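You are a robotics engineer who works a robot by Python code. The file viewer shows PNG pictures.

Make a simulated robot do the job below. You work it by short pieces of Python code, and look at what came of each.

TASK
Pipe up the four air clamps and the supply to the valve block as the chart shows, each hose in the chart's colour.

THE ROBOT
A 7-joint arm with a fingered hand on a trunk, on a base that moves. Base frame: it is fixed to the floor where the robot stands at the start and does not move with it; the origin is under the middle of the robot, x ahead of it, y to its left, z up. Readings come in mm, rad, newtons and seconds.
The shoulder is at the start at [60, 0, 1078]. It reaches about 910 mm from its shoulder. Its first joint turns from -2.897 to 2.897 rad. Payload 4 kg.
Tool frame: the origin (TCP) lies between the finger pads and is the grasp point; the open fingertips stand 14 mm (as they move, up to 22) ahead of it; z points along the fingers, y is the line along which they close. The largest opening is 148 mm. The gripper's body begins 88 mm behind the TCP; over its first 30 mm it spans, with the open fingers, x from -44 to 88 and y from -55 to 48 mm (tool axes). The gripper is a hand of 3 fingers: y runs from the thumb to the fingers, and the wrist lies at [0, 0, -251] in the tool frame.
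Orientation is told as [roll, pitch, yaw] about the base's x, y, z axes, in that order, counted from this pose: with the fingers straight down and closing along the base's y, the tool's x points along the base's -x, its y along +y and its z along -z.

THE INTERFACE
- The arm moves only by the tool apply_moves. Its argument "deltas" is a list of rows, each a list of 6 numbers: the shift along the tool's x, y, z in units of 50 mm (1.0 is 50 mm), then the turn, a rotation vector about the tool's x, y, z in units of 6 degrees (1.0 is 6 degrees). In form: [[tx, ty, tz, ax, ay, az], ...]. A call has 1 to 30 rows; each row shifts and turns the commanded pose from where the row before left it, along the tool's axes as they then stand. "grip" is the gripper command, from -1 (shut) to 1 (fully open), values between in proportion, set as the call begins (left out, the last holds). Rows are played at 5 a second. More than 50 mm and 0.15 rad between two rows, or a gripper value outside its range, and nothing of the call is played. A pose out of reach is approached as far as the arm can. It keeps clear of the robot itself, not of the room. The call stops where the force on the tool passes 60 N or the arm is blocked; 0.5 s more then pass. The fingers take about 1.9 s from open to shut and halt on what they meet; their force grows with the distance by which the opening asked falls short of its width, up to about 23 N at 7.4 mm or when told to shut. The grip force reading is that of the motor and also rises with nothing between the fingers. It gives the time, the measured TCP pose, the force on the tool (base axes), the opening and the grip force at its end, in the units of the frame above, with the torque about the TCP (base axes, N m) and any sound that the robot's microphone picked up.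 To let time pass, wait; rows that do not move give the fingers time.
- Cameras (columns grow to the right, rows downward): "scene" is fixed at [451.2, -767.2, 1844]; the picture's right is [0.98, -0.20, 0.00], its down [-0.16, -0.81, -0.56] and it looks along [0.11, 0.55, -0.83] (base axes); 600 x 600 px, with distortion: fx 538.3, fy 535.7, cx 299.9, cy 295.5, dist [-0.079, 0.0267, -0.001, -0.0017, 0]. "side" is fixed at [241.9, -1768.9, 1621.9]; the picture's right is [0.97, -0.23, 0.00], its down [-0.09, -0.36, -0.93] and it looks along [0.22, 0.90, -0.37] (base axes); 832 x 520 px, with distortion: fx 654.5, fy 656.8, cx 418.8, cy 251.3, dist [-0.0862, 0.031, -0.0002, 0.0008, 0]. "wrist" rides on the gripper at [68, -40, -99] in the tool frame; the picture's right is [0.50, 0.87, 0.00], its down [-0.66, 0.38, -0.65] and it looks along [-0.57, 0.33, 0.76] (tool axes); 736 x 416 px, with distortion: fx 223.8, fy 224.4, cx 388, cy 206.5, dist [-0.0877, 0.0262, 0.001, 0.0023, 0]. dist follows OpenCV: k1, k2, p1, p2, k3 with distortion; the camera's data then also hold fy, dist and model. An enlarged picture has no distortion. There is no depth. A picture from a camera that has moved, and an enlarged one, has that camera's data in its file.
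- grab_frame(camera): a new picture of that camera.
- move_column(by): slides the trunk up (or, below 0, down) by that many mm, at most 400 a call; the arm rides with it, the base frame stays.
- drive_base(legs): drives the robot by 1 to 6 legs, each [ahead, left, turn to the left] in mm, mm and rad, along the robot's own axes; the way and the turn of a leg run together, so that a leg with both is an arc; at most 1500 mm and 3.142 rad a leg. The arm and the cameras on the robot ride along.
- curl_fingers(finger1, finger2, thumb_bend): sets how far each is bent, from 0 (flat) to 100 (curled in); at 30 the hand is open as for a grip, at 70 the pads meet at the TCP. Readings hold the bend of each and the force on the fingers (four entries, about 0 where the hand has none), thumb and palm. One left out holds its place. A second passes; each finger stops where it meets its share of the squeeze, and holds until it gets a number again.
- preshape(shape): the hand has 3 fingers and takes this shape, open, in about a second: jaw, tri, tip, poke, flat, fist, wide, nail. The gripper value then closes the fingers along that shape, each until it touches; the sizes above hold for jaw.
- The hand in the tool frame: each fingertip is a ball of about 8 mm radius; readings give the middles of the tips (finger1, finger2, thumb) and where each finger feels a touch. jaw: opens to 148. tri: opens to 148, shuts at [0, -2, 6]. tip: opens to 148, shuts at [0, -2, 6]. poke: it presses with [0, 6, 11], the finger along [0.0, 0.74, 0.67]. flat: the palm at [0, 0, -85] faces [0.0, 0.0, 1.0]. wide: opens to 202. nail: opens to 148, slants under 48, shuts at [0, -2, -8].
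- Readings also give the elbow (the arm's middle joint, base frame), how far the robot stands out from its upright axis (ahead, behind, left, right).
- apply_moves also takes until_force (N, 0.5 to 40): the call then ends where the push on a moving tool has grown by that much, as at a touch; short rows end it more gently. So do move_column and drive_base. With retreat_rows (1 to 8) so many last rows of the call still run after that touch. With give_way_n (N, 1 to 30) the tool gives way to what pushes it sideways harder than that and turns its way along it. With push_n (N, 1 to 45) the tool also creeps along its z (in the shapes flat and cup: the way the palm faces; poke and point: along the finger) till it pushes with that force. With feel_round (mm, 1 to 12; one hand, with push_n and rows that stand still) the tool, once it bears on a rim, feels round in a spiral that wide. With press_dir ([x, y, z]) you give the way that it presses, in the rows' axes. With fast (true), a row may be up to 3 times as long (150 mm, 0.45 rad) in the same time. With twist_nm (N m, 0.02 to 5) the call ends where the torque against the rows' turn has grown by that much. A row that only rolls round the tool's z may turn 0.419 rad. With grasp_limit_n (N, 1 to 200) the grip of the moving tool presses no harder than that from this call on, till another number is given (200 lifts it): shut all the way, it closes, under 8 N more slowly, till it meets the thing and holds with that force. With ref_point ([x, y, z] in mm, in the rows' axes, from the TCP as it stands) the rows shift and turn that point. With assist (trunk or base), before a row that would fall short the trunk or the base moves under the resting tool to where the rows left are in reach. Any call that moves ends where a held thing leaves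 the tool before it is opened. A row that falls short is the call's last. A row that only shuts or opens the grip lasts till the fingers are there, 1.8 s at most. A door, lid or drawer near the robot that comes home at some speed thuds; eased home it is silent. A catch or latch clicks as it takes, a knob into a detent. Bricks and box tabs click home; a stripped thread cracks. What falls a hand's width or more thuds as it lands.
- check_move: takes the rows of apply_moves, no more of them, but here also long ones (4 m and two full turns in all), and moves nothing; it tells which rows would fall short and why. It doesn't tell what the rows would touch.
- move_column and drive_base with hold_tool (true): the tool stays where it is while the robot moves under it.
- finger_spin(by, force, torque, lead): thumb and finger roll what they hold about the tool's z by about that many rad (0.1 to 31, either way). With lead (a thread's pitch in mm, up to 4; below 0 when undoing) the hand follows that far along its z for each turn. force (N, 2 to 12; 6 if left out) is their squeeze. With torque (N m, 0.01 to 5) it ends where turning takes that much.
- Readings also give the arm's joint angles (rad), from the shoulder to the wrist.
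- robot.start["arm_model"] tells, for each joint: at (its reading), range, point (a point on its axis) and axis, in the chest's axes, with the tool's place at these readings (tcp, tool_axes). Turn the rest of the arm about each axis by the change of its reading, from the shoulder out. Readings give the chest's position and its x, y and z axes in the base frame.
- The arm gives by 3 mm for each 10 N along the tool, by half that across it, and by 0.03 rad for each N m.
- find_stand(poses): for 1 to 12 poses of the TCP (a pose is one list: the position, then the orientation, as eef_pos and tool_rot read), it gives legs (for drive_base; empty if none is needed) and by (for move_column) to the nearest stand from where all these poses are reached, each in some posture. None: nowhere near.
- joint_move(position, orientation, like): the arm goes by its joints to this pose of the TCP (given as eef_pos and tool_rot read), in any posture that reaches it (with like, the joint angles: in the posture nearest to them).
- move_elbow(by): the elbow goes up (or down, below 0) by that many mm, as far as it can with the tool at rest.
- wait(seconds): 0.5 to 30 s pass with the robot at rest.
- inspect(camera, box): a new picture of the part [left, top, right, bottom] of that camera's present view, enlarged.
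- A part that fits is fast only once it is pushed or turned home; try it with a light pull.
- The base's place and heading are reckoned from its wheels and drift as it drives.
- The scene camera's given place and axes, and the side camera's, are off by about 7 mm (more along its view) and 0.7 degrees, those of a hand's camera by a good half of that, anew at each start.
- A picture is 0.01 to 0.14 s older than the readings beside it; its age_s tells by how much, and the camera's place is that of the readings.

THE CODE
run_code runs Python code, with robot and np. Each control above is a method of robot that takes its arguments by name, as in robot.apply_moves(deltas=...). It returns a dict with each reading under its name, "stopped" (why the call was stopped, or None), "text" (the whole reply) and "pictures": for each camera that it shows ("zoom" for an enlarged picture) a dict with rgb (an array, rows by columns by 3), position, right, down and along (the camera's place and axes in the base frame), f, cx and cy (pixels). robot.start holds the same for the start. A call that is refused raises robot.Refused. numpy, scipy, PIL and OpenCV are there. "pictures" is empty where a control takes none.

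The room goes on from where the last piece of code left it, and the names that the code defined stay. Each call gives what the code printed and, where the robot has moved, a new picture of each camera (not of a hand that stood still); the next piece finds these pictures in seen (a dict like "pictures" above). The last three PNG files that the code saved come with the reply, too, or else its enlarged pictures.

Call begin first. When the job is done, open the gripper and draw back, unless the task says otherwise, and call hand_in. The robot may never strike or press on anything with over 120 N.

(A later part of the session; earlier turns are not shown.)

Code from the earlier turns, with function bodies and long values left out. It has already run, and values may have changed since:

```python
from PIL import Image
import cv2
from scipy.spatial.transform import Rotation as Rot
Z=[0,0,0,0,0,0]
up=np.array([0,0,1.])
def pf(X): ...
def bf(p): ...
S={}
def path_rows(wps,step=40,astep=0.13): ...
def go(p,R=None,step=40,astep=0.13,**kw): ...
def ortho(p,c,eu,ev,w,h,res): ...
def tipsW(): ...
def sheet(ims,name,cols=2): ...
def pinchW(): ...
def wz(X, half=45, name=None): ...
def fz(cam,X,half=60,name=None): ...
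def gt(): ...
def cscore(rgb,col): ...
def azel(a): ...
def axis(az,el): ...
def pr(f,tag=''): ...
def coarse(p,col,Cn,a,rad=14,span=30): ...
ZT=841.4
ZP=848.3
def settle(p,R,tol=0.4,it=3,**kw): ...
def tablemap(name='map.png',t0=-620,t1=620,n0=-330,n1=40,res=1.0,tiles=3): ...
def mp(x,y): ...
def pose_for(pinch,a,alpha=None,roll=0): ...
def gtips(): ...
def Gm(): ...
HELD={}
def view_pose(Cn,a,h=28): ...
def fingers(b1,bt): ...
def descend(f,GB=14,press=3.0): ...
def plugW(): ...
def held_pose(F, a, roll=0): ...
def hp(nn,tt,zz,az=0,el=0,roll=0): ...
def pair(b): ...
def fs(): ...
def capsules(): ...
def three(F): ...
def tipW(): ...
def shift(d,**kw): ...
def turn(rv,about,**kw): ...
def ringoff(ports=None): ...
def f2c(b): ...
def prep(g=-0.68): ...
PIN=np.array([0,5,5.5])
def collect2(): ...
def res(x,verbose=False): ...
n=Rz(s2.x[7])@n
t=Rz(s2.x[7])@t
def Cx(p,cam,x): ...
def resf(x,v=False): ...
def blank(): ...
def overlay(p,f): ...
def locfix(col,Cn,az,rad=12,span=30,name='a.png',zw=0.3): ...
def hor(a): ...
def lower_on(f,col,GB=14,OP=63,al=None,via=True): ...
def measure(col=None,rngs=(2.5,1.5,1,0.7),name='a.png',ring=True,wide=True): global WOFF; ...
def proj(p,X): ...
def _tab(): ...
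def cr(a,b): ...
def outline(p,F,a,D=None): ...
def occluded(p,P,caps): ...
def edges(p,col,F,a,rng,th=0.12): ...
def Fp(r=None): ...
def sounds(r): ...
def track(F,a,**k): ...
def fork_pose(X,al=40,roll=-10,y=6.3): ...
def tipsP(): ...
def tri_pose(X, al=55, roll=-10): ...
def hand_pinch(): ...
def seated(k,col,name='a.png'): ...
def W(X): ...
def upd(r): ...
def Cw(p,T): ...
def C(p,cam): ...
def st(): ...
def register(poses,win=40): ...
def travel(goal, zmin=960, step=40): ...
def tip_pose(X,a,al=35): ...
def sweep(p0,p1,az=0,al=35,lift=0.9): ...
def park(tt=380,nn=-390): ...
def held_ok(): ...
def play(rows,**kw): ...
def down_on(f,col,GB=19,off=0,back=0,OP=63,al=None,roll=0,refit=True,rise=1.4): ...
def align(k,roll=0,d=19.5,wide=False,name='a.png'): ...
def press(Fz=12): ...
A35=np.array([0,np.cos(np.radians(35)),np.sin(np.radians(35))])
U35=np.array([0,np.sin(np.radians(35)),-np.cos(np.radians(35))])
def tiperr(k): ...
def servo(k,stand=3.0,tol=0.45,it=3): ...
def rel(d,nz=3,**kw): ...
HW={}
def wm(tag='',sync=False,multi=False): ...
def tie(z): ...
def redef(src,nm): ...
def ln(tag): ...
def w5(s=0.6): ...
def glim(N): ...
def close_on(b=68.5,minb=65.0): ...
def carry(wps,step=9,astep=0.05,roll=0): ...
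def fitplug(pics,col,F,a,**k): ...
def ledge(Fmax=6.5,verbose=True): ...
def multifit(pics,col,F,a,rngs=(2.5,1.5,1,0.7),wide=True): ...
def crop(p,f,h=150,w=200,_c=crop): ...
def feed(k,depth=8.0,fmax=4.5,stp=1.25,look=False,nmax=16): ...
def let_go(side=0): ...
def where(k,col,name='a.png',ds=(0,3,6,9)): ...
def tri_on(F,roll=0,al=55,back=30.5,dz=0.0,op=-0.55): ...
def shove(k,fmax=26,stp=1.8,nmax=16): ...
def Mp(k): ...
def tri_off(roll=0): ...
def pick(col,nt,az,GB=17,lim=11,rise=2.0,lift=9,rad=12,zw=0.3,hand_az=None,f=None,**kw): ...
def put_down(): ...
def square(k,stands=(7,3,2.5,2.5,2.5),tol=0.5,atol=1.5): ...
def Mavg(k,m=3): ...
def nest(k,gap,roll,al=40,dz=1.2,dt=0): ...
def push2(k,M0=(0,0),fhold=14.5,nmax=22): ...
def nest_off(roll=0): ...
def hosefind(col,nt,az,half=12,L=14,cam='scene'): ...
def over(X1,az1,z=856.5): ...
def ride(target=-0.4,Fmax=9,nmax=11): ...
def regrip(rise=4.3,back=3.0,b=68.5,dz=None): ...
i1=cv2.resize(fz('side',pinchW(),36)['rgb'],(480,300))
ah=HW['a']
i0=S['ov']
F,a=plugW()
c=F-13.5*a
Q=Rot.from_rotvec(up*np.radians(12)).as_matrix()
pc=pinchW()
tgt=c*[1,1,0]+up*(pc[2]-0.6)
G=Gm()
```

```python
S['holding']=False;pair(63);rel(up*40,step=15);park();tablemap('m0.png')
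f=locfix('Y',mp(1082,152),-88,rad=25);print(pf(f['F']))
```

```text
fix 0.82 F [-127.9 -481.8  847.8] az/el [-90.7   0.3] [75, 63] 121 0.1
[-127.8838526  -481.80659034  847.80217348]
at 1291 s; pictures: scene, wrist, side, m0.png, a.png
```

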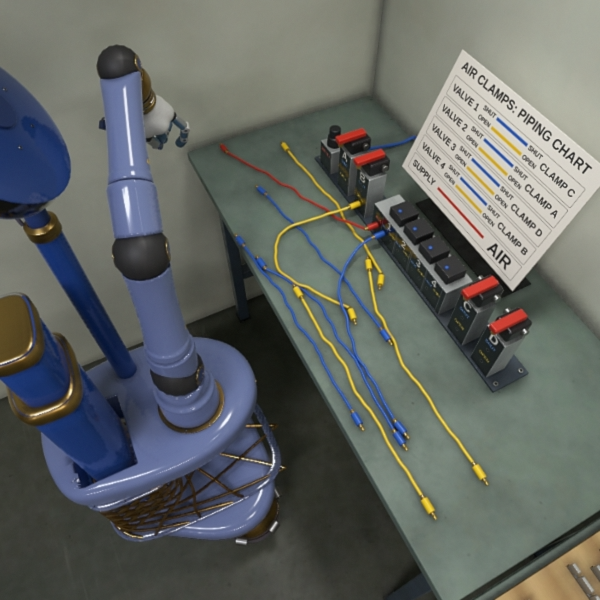

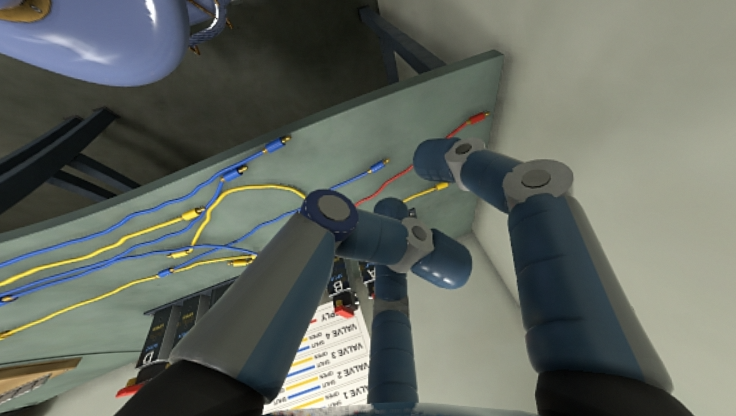

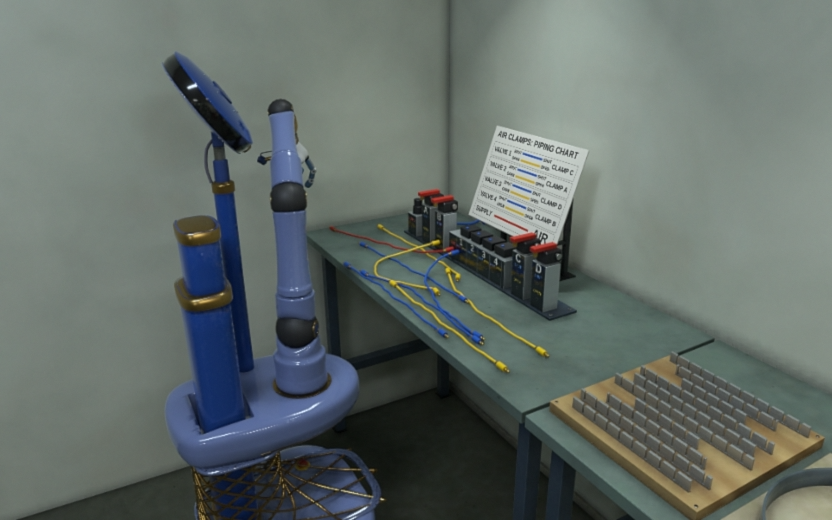

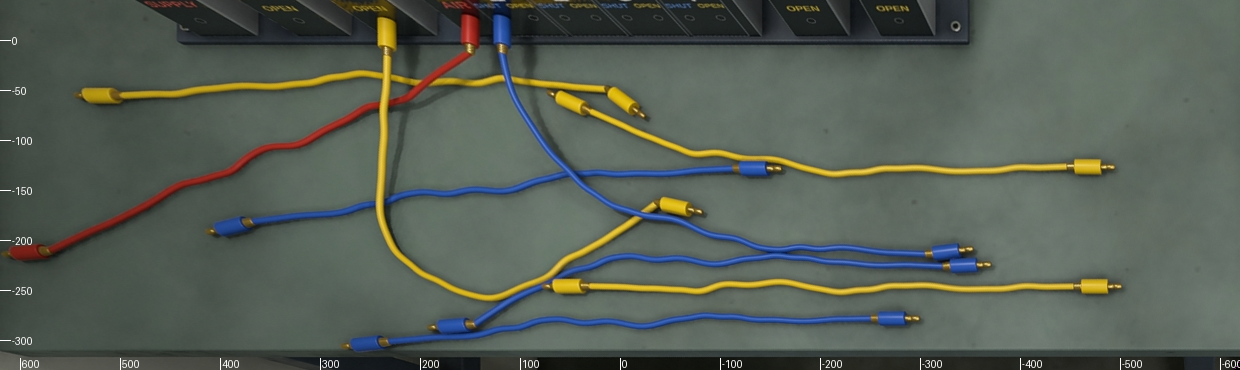

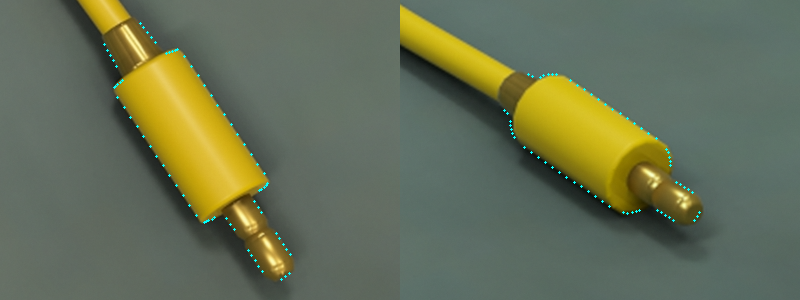

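```python
import time
_=tablemap()
```

```text
    X=bf([*nt,ZT+2.8]);a=axis(np.radians(az),0);s_=np.cross(up,a);z=fz(cam,X,45) if cam!='wrist' else tie(wz(X,45))
    im,XX=ortho(z,X,a,s_,2*L,2*half,0.25);sc=cscore(im,col)>0.3;pts=[]
    for j in range(0,sc.shape[1],8):
        lab,m=__import__('scipy.ndimage').ndimage.label(sc[:,j]);best=None
        for q in range(1,m+1):
            I=np.where(lab==q)[0]
            if 16<=len(I)<=(42 if cam!='wrist' else 70) and I[0]>0 and I[-1]<sc.shape[0]-1:
                P_=0.5*(XX[I[0],j]+XX[I[-1],j]);d=abs((P_-X)@s_)
                if best is None or d<best[0]: best=(d,P_)
        if best: pts.append([(best[1]-X)@a,(best[1]-X)@s_])
    pts=np.array(pts);c=np.polyfit(pts[:,0],pts[:,1],1);X1=X+c[1]*s_;az1=az+np.degrees(np.arctan(c[0]))
    print('hose at',pf(X1).round(1),'az %.1f'%az1,len(pts),'res %.2f'%np.std(pts[:,1]-np.polyval(c,pts[:,0])));return X1,az1
at 1291 s; pictures: map.png
```

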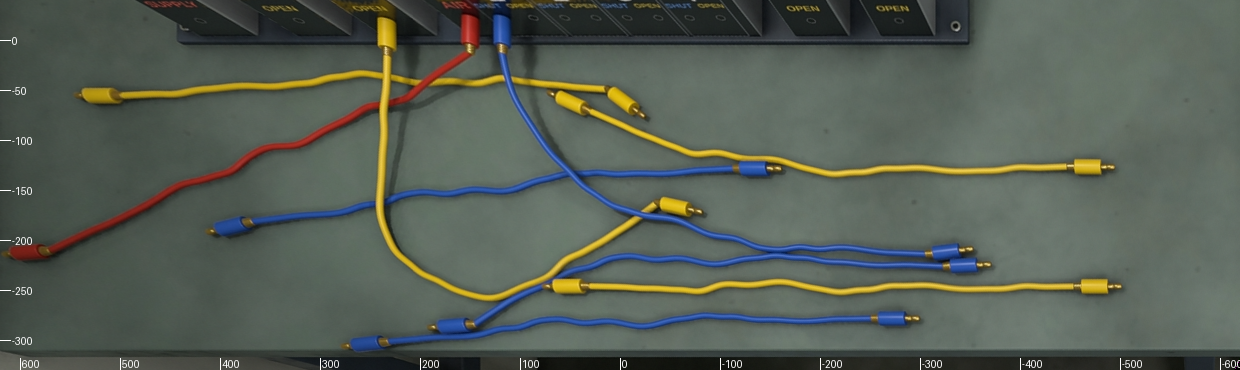

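```python
r1=robot.grab_frame(camera='scene');r2=robot.grab_frame(camera='side')
Image.fromarray(r1['pictures']['scene']['rgb']).save('a.png');Image.fromarray(r2['pictures']['side']['rgb']).save('b.png')
print(S['r']['text'] if 'text' in S['r'] else '')
```

```text
time: 1291.5
eef_pos: [327.9, 203.8, 1085.7]
tool_rot: [0.352, 0.0, -0.484]
force: [-0.2, -0.1, 0.6]
moment: [-0.05, -0.02, 0.01]
gripper_width: 36.3
grasp_force: 0.0
shape: fingers
bend: [63.0, 63.0, 99.0]
finger forces: [0.1, 0.0, 0.0, 0.1, 0.0, 0.0]
fingertips: [[18.2, 11.2, 6.7], [-18.0, 11.6, 6.1], [-0.3, 28.5, -37.4]]
joint angles: [-0.923, 0.052, 0.38, 1.052, -0.182, 1.723, 0.424]
elbow: [283.5, -145.7, 1142.3]
joints allow a turn about the tool's z of: [2.443, -3.316]
trunk travel left (down, up): [-243.0, 347.0]
robot x, y, heading: [219.1, -215.3, 0.263]
stands out: [267.0, 331.0, 426.0, 318.0]
chest position: [219.3, -213.0, 807.7]
chest axes: [[0.9651, 0.2618, 0.0], [-0.2618, 0.9651, -0.0002], [-0.0001, 0.0002, 1.0]]
at 1291 s; pictures: a.png, b.png
```

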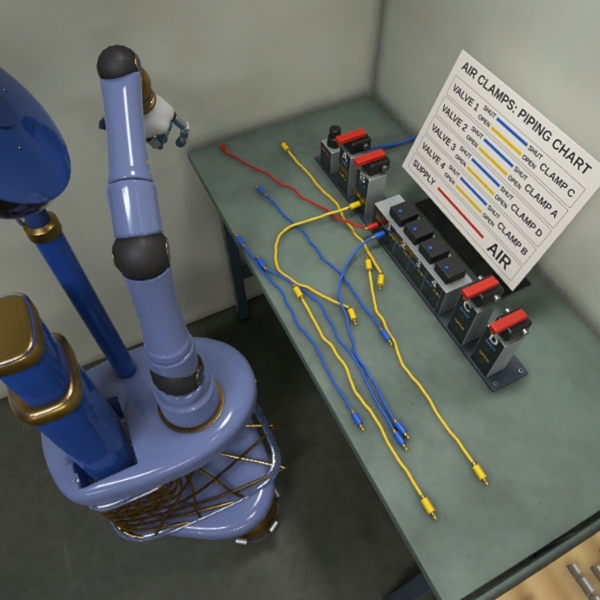

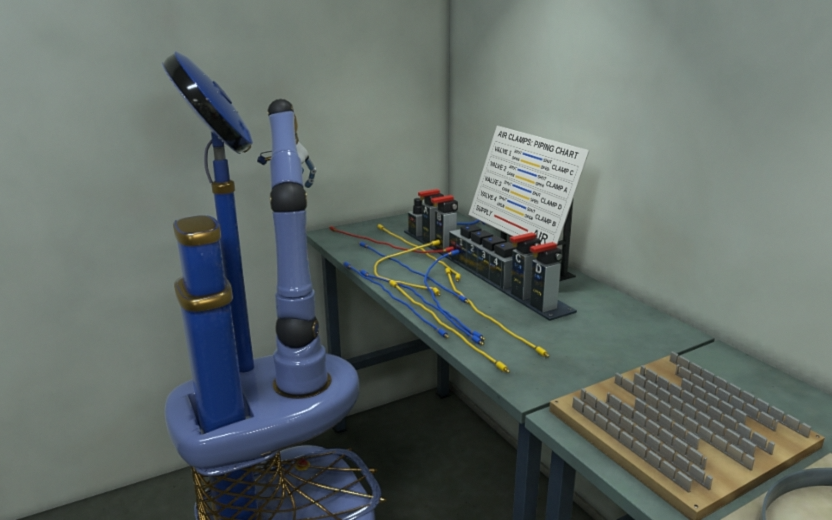

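```python
f=locfix('yellow',bf([-128,-469,848]),-91,name='b.png')
try:
    sweep((-152,-486),(-120,-482),az=0)
except Exception as e: print('ERR',e)
Image.fromarray(fz('scene',bf([-125,-460,848]),70)['rgb']).save('a.png')
```

```text
Traceback (most recent call last):
  File "code155", line 1, in <module>
    f=locfix('yellow',bf([-128,-469,848]),-91,name='b.png')
  File "code59", line 40, in locfix
    b=coarse(pics[0],col,Cn,a,rad,span);f=fitplug(pics,col,b[1]+13*b[2],b[2],prior=lambda F,a:[((F-13*a)[2]-ZP)*zw],rngs=(3,2,1.2,0.8));f['pics']=pics;pr(f,'fix %.2f'%b[0])
  File "code29", line 3, in coarse
    s_=np.cross(up,a);im,X=ortho(p,Cn,a,s_,2*rad+50,2*rad+40,0.5);m=(cscore(im,col)>0.3).astype(np.float32);m[(im==[255,0,255]).all(2)]=0
                                                                     ^^^^^^^^^^^^^^^^^^
TypeError: '>' not supported between instances of 'NoneType' and 'float'
at 1291 s; pictures: 2028_zoom.png, 2029_zoom.png
```

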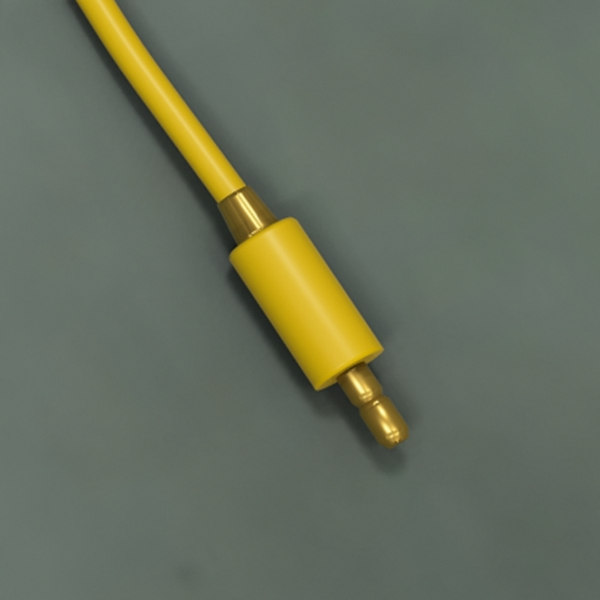

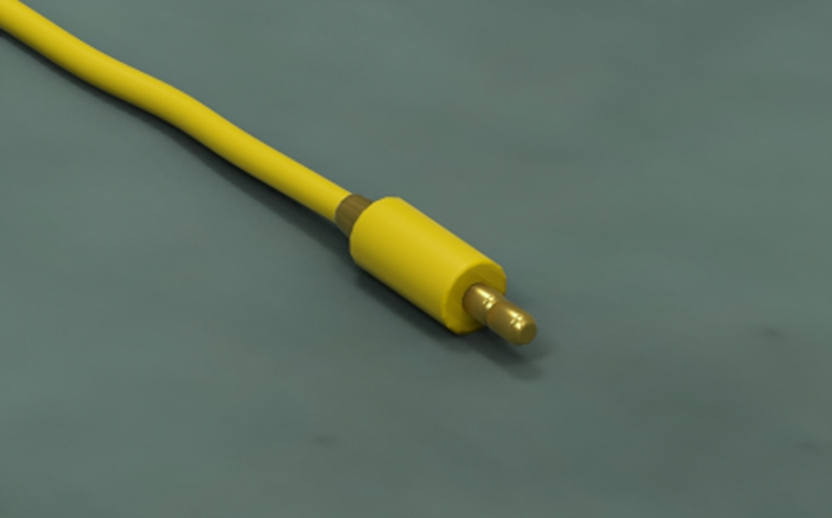

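```python
print(HELD['col'])
f=locfix('Y' if cscore(np.zeros((2,2,3)),'Y') is not None else 'y',bf([-128,-469,848]),-91,name='b.png')
try:
    sweep((-152,-486),(-120,-482),az=0)
except Exception as e: print('ERR',e)
Image.fromarray(fz('scene',bf([-125,-460,848]),70)['rgb']).save('a.png')
```

```text
Y
fix 0.83 F [-128.  -481.7  847.9] az/el [-91.    0.7] [75, 63] 113 0.11
touch at 850.3 [-0.3  0.2 -0.4]
swept to [-120.8 -481.   851.7] [ 0.7 -0.2 -0.1]
at 1307 s; pictures: scene, wrist, side, b.png, a.png
```

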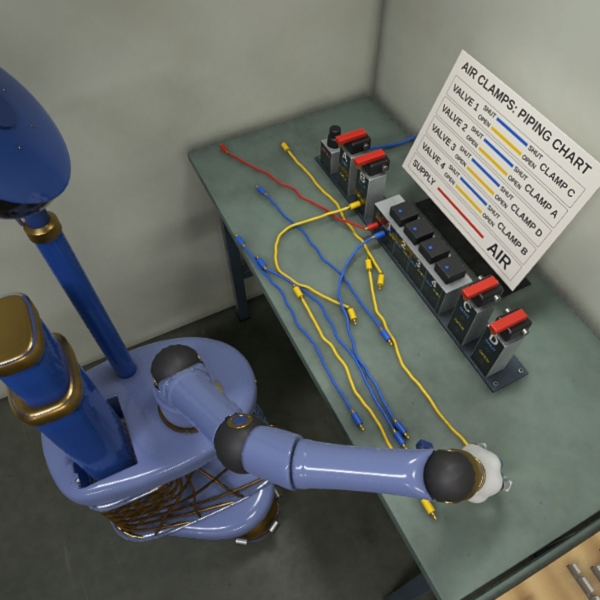

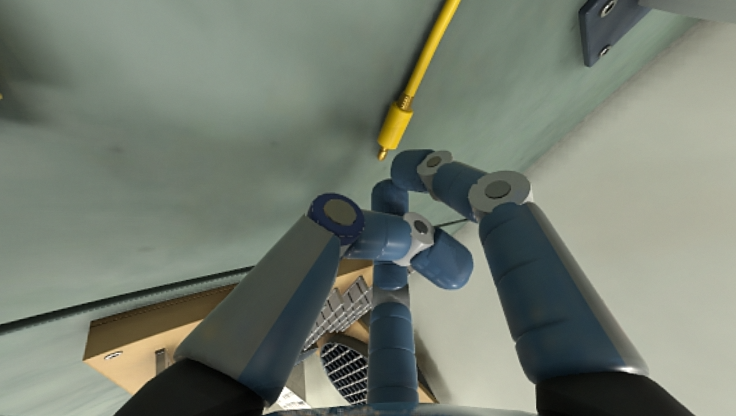

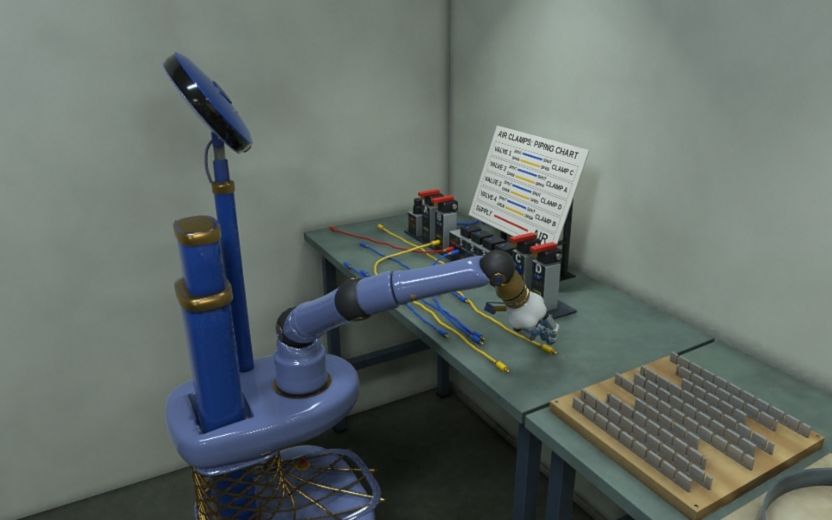

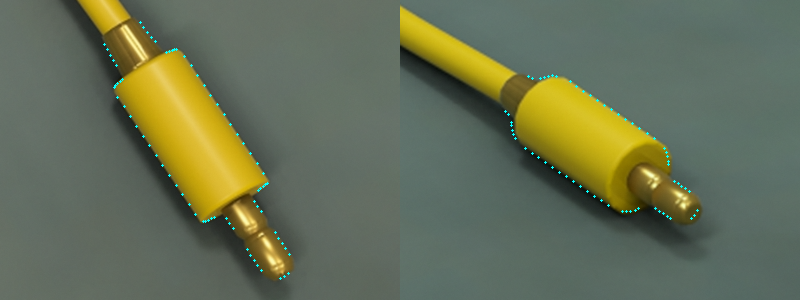

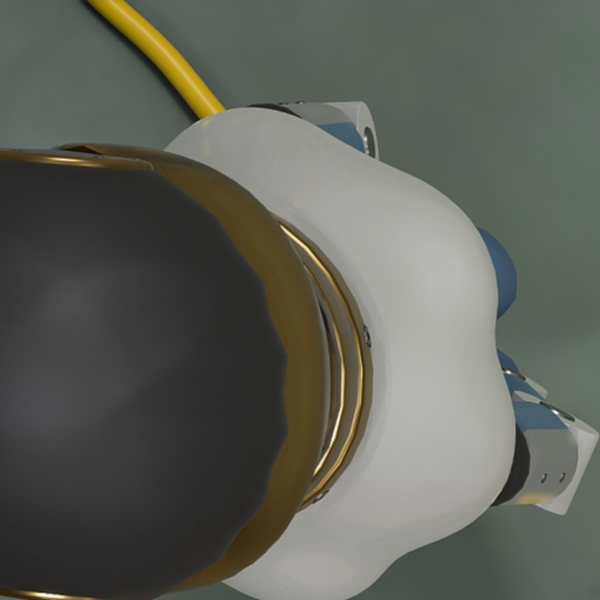

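```python
X=bf([-108,-465,848])
z=wz(X,60);im,_=ortho(z,X,-t,-n,160,110,0.3)
z2=fz('side',X,70)
Image.fromarray(im).save('a.png');Image.fromarray(z2['rgb']).save('b.png')
```

```text
at 1307 s; pictures: a.png, b.png
```

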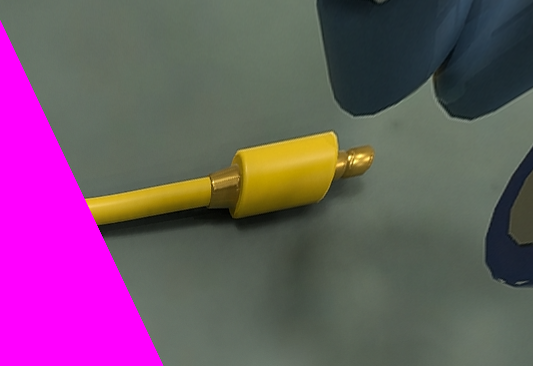

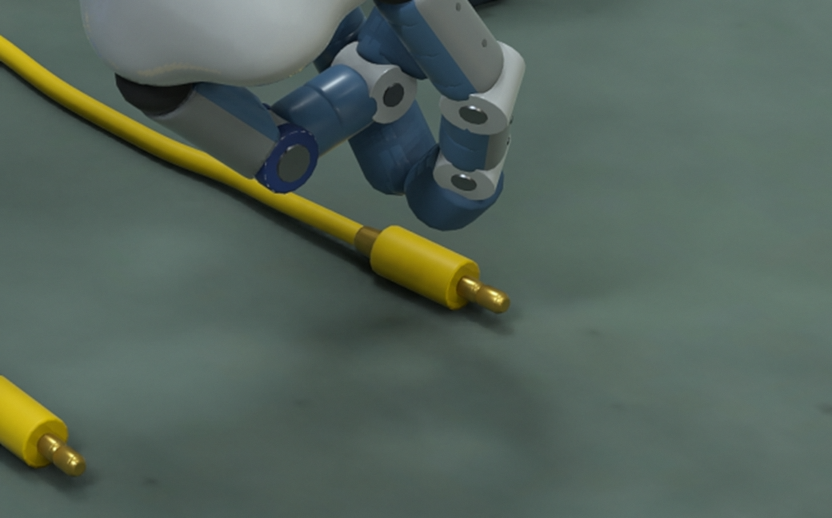

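```python
X=bf([-112,-468,848]);pics=[fz('side',X,45),tie(wz(X,36))];pics[1]['caps']=capsules()
a0=axis(np.radians(-79),0);b=coarse(pics[0],'Y',X,a0,12,30)
f=fitplug(pics,'Y',b[1]+13*b[2],b[2],prior=lambda F,a:[((F-13*a)[2]-ZP)*0.5],rngs=(3,2,1.2,0.8));pr(f,'Y3R')
q=pf(f['F']+9*f['a'])
sweep((q[0]-18,q[1]-8),(q[0]+16,q[1]+6),az=0)
X=bf([-100,-460,848]);z=wz(X,60);im,_=ortho(z,X,-t,-n,160,110,0.3);Image.fromarray(im).save('a.png')
```

```text
Y3R F [-100.1 -475.4  843.7] az/el [-74.4  -3. ] [67, 23] 69 0.12
Traceback (most recent call last):
  File "code158", line 5, in <module>
    sweep((q[0]-18,q[1]-8),(q[0]+16,q[1]+6),az=0)
    ~~~~~^^^^^^^^^^^^^^^^^^^^^^^^^^^^^^^^^^^^^^^^
  File "code74", line 15, in sweep
    travel(tip_pose(X0+up*25,a,al));settle(*tip_pose(X0+up*16,a,al),tol=0.8,it=2)
    ~~~~~~^^^^^^^^^^^^^^^^^^^^^^^^^
  File "code73", line 10, in travel
    if 'every row' not in tx: raise RuntimeError(tx)
                              ^^^^^^^^^^^^^^^^^^^^^^
RuntimeError: would fall short: row 1, 2 (row 1: the arm is stretched; short by 4.0 mm and 0.0 rad; another posture of the arm reaches the last pose; with assist the robot looks for a place from which the rows are in reach)
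fingertips at the last pose, as now bent (base frame): [[838.0, -543.0, 876.0], [842.0, -556.0, 876.0], [832.0, -552.0, 927.0]]
at 1308 s; pictures: scene, wrist, side, 2045_zoom.png, 2047_zoom.png
```

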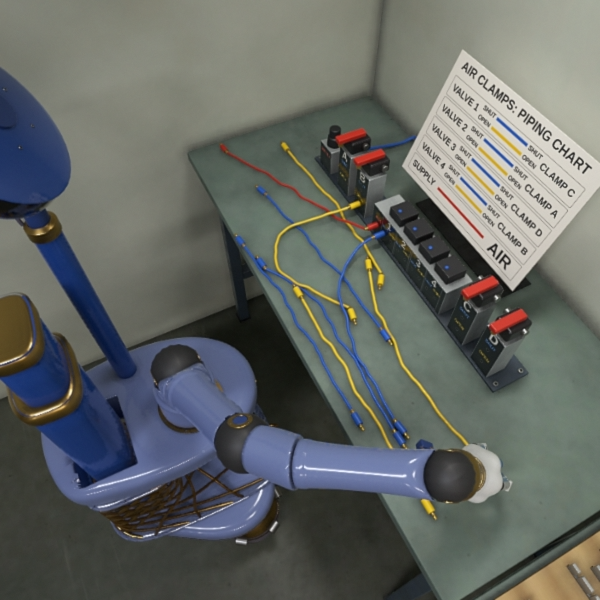

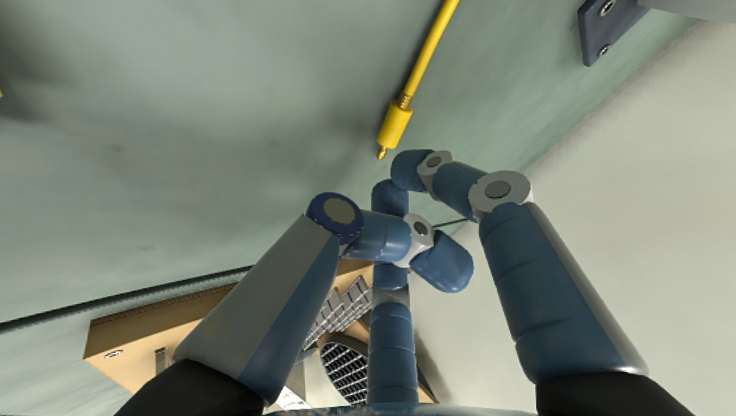

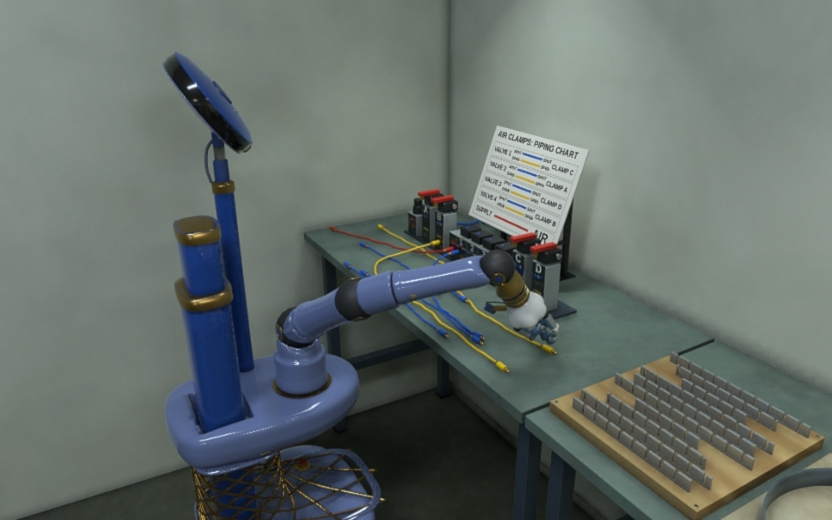

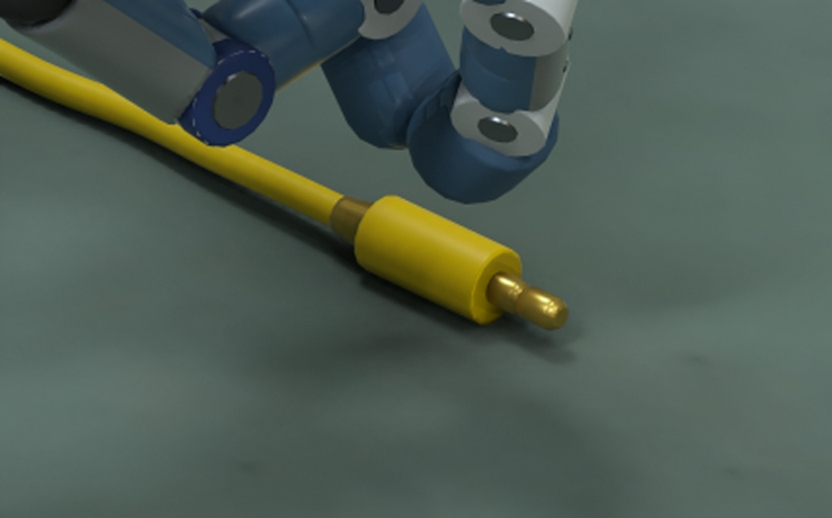

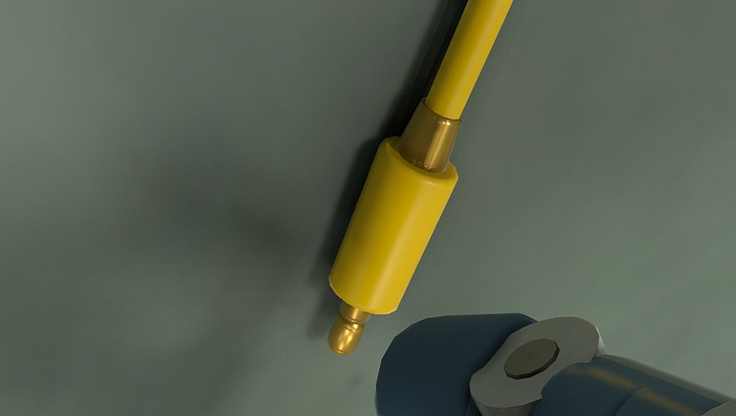

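```python
def sweep2(p0,p1,az=0,al=35,lift=0.9,back=35):
    a=axis(np.radians(az),0);X0=bf([*p0,ZT+10.2]);X1=bf([*p1,ZT+10.2]);d=(X1-X0)/np.linalg.norm(X1-X0)
    go(*tip_pose(X0+up*30,a,al),step=20);settle(*tip_pose(X0+up*12,a,al),tol=0.8,it=2)
    r=upd(robot.apply_moves(deltas=path_rows([tip_pose(X0-up*3,a,al)],step=1.5),until_force=2));zt=tipsW()[:2,2].mean();print('touch at',round(zt,1),Fp().round(1))
    wps=[(S['p']+up*lift,None),(S['p']+up*lift+X1-X0,None)]
    r=upd(robot.apply_moves(deltas=path_rows(wps,step=max(4,np.linalg.norm(X1-X0)/24)),until_force=8));print('swept to',tipsP().round(1),Fp().round(1),r['stopped'] or '')
    shift(up*back-d*2,step=15)
sweep2((-120,-499),(-84,-484),az=0)
X=bf([-95,-460,848]);z=wz(X,60);im,_=ortho(z,X,-t,-n,160,110,0.3);Image.fromarray(im).save('a.png')
```

```text
touch at 850.6 [-0.4 -0.3  0.3]
swept to [ -82.  -484.   851.2] [-0.5  0.2  0.2]
at 1318 s; pictures: scene, wrist, side, a.png
```

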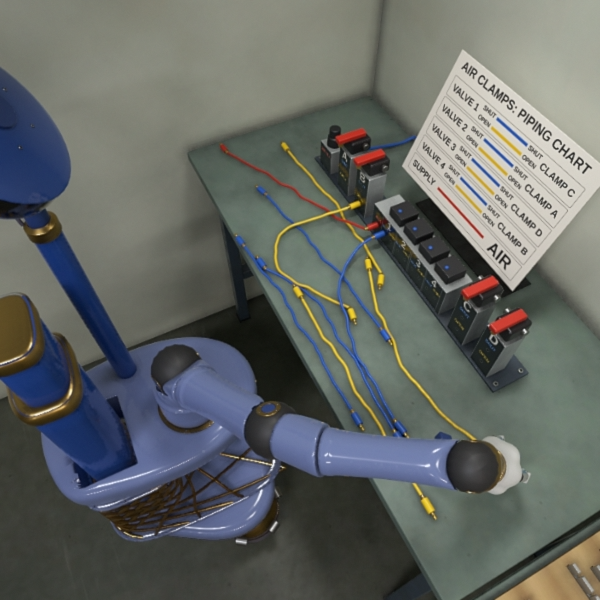

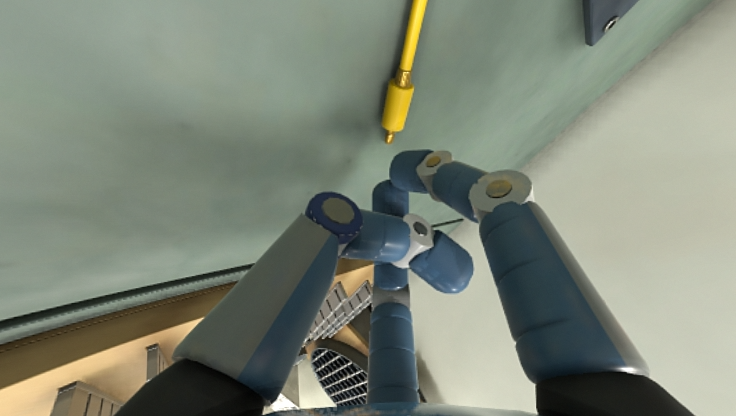

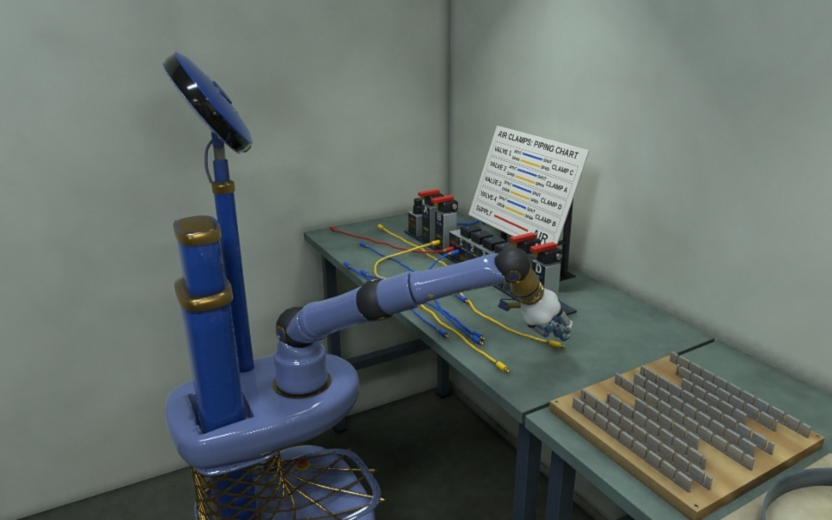

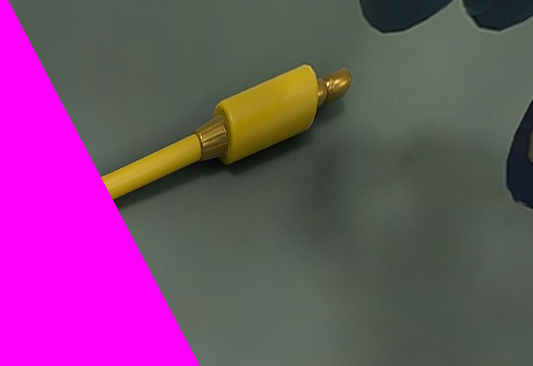

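```python
upd(robot.move_column(by=200,hold_tool=True))
shift(up*60-n*60,step=30);go(*pose_for(bf([-330,-150,1050]),axis(np.radians(-30),0),30),step=45)
f=locfix('Y',bf([-76,-462,848]),-63,rad=16,name='b.png')
glim(11);F,a=down_on(f,'Y',GB=15,rise=1.8);close_on();wm('closed',multi=True,sync=True);ims=[S['ov']]
for i in range(10):
    rel(-up*1.2,nz=3);wm(' tips z %s'%tipsW()[:2,2].round(1));ims.append(S['ov'])
    if Fp()[2]>24 or min(S['r']['finger forces'][:2])<1: break
sheet(ims[::2][:6],'a.png',3)
```

```text
fix 0.84 F [ -72.9 -471.   847.7] az/el [-66.3   0.1] [75, 71] 137 0.07
wrist F [ -72.2 -469.8  847.9] az/el [-66.2   0.1] [52] 49 0.11
down [[-62.0, -450.4, 851.1], [-95.3, -466.6, 850.6]] [0.3 0.5 1.2] stopped in row 9: th
bend [66.0, 66.0] ff [2.3, 4.3] gap 26.2 tips z [851.7 851. ] F [-0.   0.1  1.1]
closed behind 17.4 side 0.8 low 1.7 yaw -0.0 alpha 33.7 inl 34 gap 26.2 ff [2.3, 4.3] F [-0.   0.1  1.1]
 tips z [849.8 850.7] behind 18.2 side 0.5 low 2.2 yaw -0.4 alpha 33.4 inl 29 gap 25.2 ff [6.3, 4.2] F [-0.1 -0.2  3.9]
 tips z [850.7 850.7] behind 18.7 side 0.7 low 2.2 yaw 0.3 alpha 33.2 inl 27 gap 24.5 ff [6.7, 4.4] F [-0.8 -0.3  4.9]
 tips z [849.1 849.9] behind 19.4 side 0.3 low 2.5 yaw 0.2 alpha 33.1 inl 29 gap 24.9 ff [7.6, 5.3] F [-0.8  0.2  6.8]
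 tips z [849.8 849.6] behind 19.1 side 0.3 low 1.9 yaw 0.6 alpha 33.7 inl 28 gap 24.5 ff [7.6, 7.5] F [-1.7  0.8  9. ]
 tips z [851.9 851.6] behind 18.1 side 0.6 low 1.7 yaw 0.8 alpha 34.1 inl 27 gap 24.5 ff [3.9, 3.5] F [-2.3  2.6 11.1]
 tips z [850.6 851.9] behind 18.5 side 0.6 low 1.5 yaw 0.0 alpha 34.1 inl 30 gap 25.9 ff [4.4, 3.3] F [-0.5  0.1  4.2]
 tips z [850.8 852.1] behind 17.9 side 0.9 low 1.4 yaw -0.7 alpha 34.3 inl 30 gap 25.9 ff [3.0, 2.3] F [-1.1  0.7  6.1]
 tips z [850.9 852.2] behind 17.9 side 0.9 low 1.4 yaw -0.5 alpha 34.5 inl 28 gap 25.9 ff [2.6, 2.2] F [-0.5  0.5  4.7]
 tips z [850.6 851.9] behind 17.5 side 1.0 low 1.1 yaw -0.7 alpha 34.5 inl 32 gap 24.8 ff [3.3, 2.7] F [-1.  -0.2  2.8]
 tips z [851.1 850.9] behind 18.0 side 1.0 low 1.1 yaw -0.6 alpha 34.5 inl 31 gap 26.5 ff [2.5, 2.1] F [-1.2  1.1  6.2]
at 1348 s; pictures: scene, wrist, side, b.png, a.png
```

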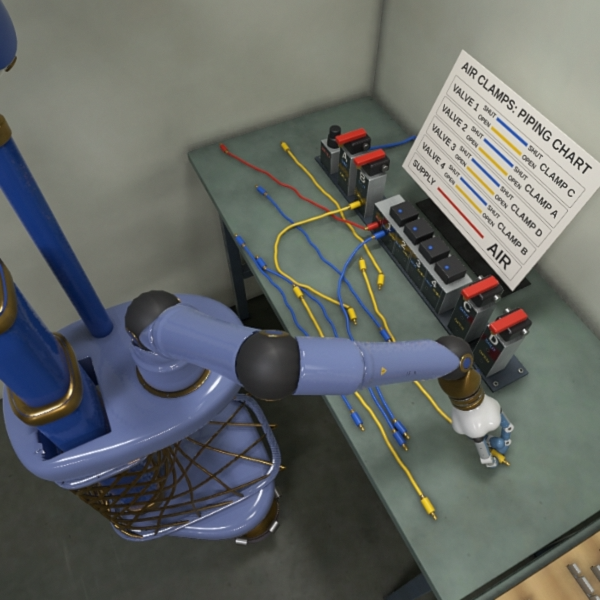

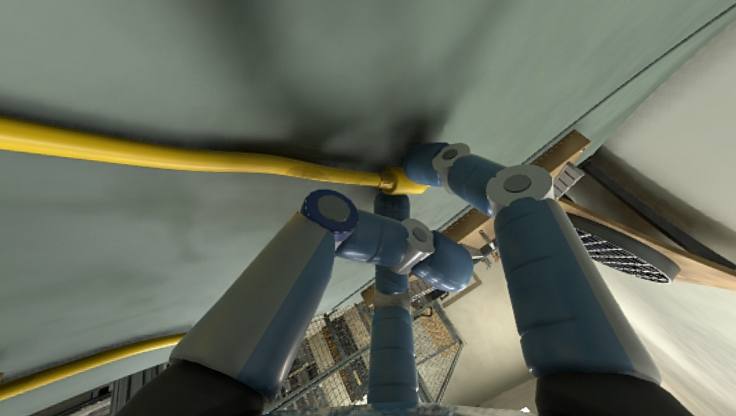

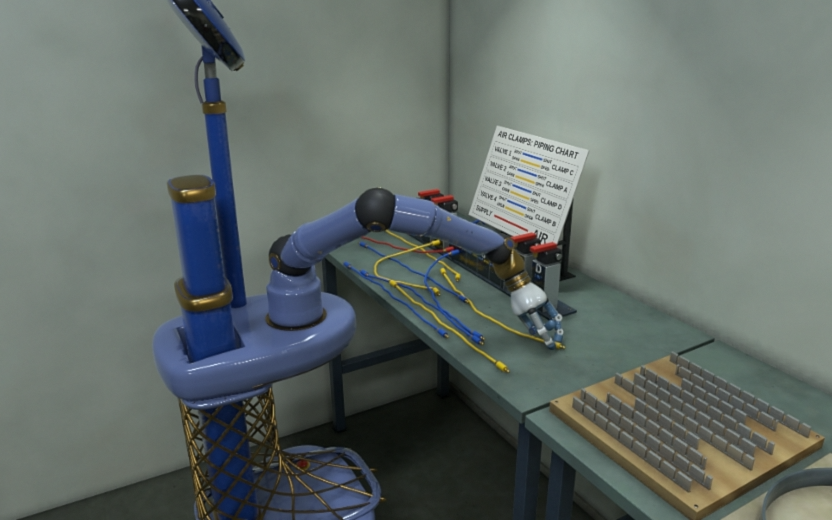

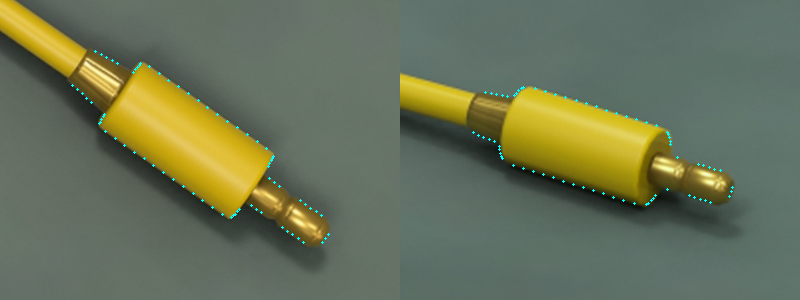

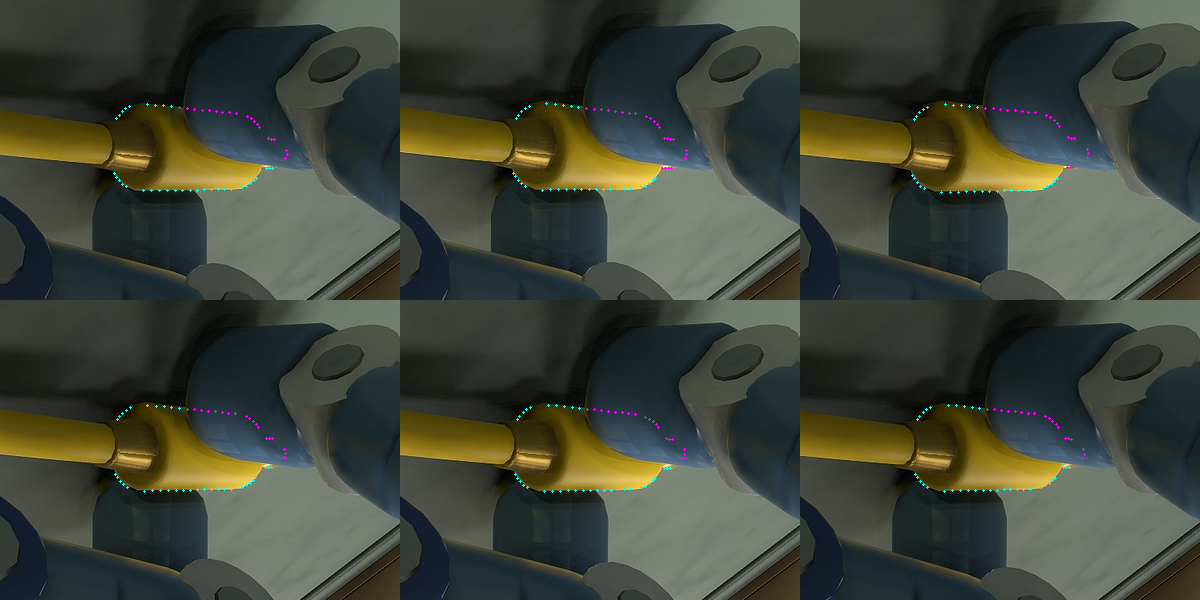

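```python
def tipavg(m=4):
    T=[]
    for i in range(m): rel(up*0.001,nz=1);T.append(gtips()[:2])
    return np.mean(T,0)
def lowtip(tag=''):
    T=tipavg();wm(tag,sync=True);c=T.mean(0);a=HW['a'];u=np.cross(a,[1,0,0]);u/=np.linalg.norm(u);d=c-HW['F'];print('    tips above axis %.1f behind %.1f gap %.1f'%(d@u,-d@a,np.linalg.norm(T[0]-T[1])),'c',c.round(1));return d@u
rel(up*4,nz=1);pair(62.5);glim(200)
r=upd(robot.apply_moves(deltas=path_rows([(S['p']-up*12,None)],step=1.0),until_force=2.0));w5(0.5);print(pf(tipsW()[:2]).round(1),Fp().round(1));rel(up*1.8,nz=1)
G=Gm();HELD.update(F=G.T@(F-S['p']),a=G.T@a);close_on();wm('closed',multi=True,sync=True);rel(up*6,step=3,nz=1);lowtip('lifted');ims=[S['ov']]
rel(-up*6,step=3,nz=1)
dn=(S['R'].T@(-up)).tolist()
r=upd(robot.apply_moves(deltas=[Z]*12,push_n=24,press_dir=dn));print(Fp().round(1),r['finger forces'],tipsW()[:2,2].round(1),r['stopped']);wm('pressed');ims.append(S['ov'])
rel(up*14,step=2,nz=1);lowtip('lifted again');ims.append(S['ov']);sheet(ims,'a.png',3)
```

```text
[[ -58.4 -452.6  850.2]
 [ -94.4 -467.9  850.2]] [-0.6  0.5  0.6]
bend [67.0, 67.0] ff [8.3, 10.4] gap 23.7 tips z [849.8 849. ] F [ 0.1 -0.6  2.8]
closed behind 13.3 side 1.1 low 2.4 yaw -4.7 alpha 36.0 inl 34 gap 23.7 ff [8.3, 10.4] F [ 0.1 -0.6  2.8]
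lifted behind 9.9 side -0.0 low 1.8 yaw -6.7 alpha 38.2 inl 27 gap 24.1 ff [7.0, 7.7] F [ 0.2  0.1 -0.5]
    tips above axis 0.4 behind 10.7 gap 24.1 c [-2.   3.4  6. ]
[-1.9  0.6 11.8] [5.2, 4.7, 0.0, 0.1, 0.0, 0.1] [850.2 851. ] stopped in row 3: the held thing left the tool; the commanded pose is now the measured one
pressed behind 16.0 side 0.6 low 3.6 yaw -14.5 alpha 36.8 inl 13 gap 23.4 ff [5.2, 4.7] F [-1.9  0.6 11.8]
lifted again behind 12.3 side 0.0 low 3.4 yaw -7.3 alpha 38.1 inl 2 gap 15.0 ff [0.1, 0.0] F [-0.3 -0.3 -0. ]
    tips above axis 1.4 behind 11.5 gap 15.0 c [-4.8  3.   4.5]
at 1367 s; pictures: scene, wrist, side, a.png
```

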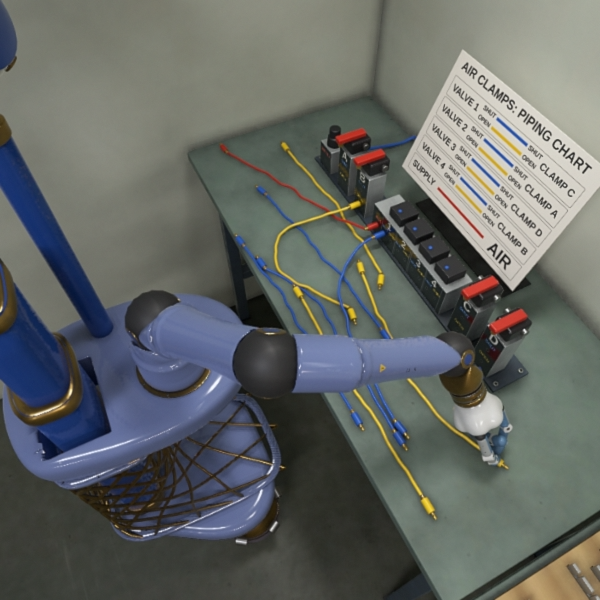

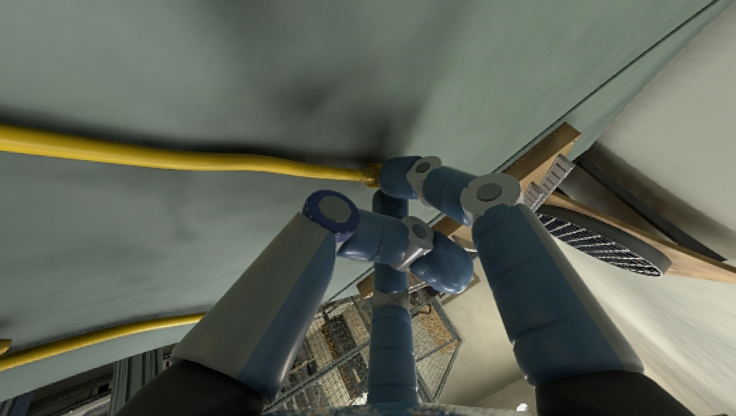

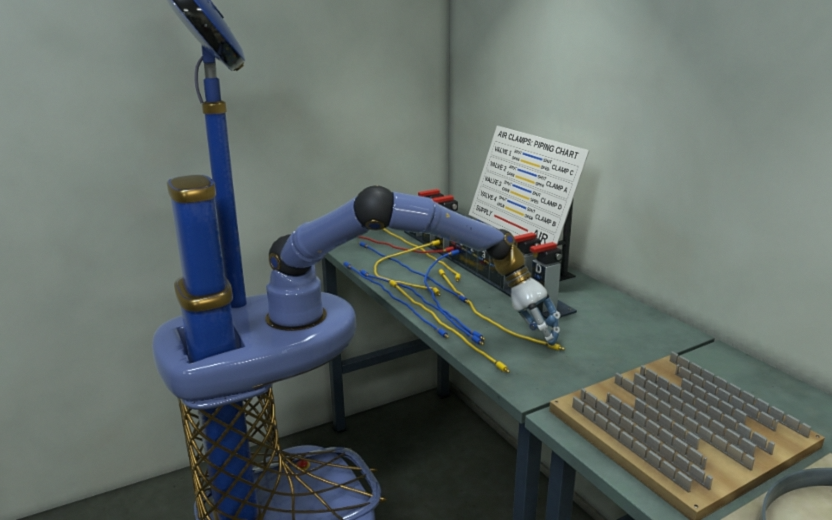

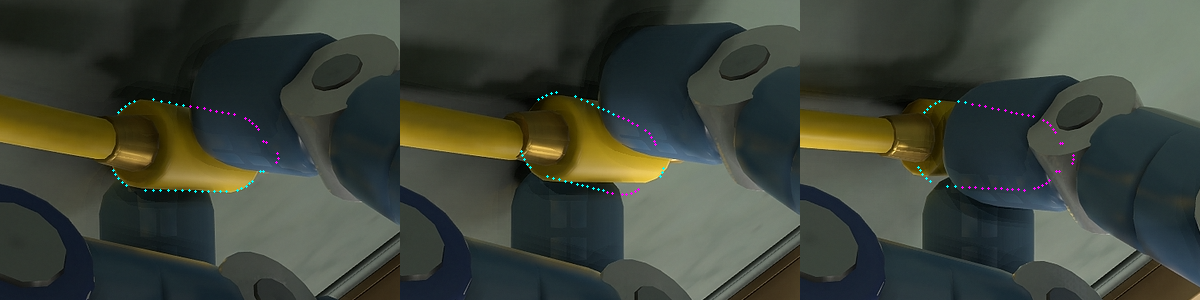

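```python
S['holding']=False;pair(62);rel(up*70,step=20,nz=1)
ims=[]
upd(robot.preshape(shape='nail'))
for g in (-0.35,-0.6,-0.8,-0.9):
    r=upd(robot.apply_moves(deltas=[Z]*4,grip=g));print(g,r['gripper_width'],r.get('bend'),r['fingertips'],r['shape'])
    ims.append(np.array(Image.fromarray(fz('side',S['p']+up*25,75)['rgb']).resize((640,400))))
    ims.append(np.array(Image.fromarray(r['pictures']['wrist']['rgb'][:, 70:]).resize((640,400))))
Image.fromarray(np.vstack([np.hstack(ims[2*i:2*i+2]) for i in (0,1,3)])).save('a.png')
```

```text
-0.35 48.6 [61.0, 61.0, 49.0] [[26.7, 15.7, -8.2], [-27.5, 17.1, -8.3], [0.3, -31.3, -7.4]] nail
Traceback (most recent call last):
  File "code162", line 7, in <module>
    ims.append(np.array(Image.fromarray(r['pictures']['wrist']['rgb'][:, 70:]).resize((640,400))))
                                        ~~~~~~~~~~~~~^^^^^^^^^
KeyError: 'wrist'
at 1373 s; pictures: scene, wrist, side, 2144_zoom.png
```

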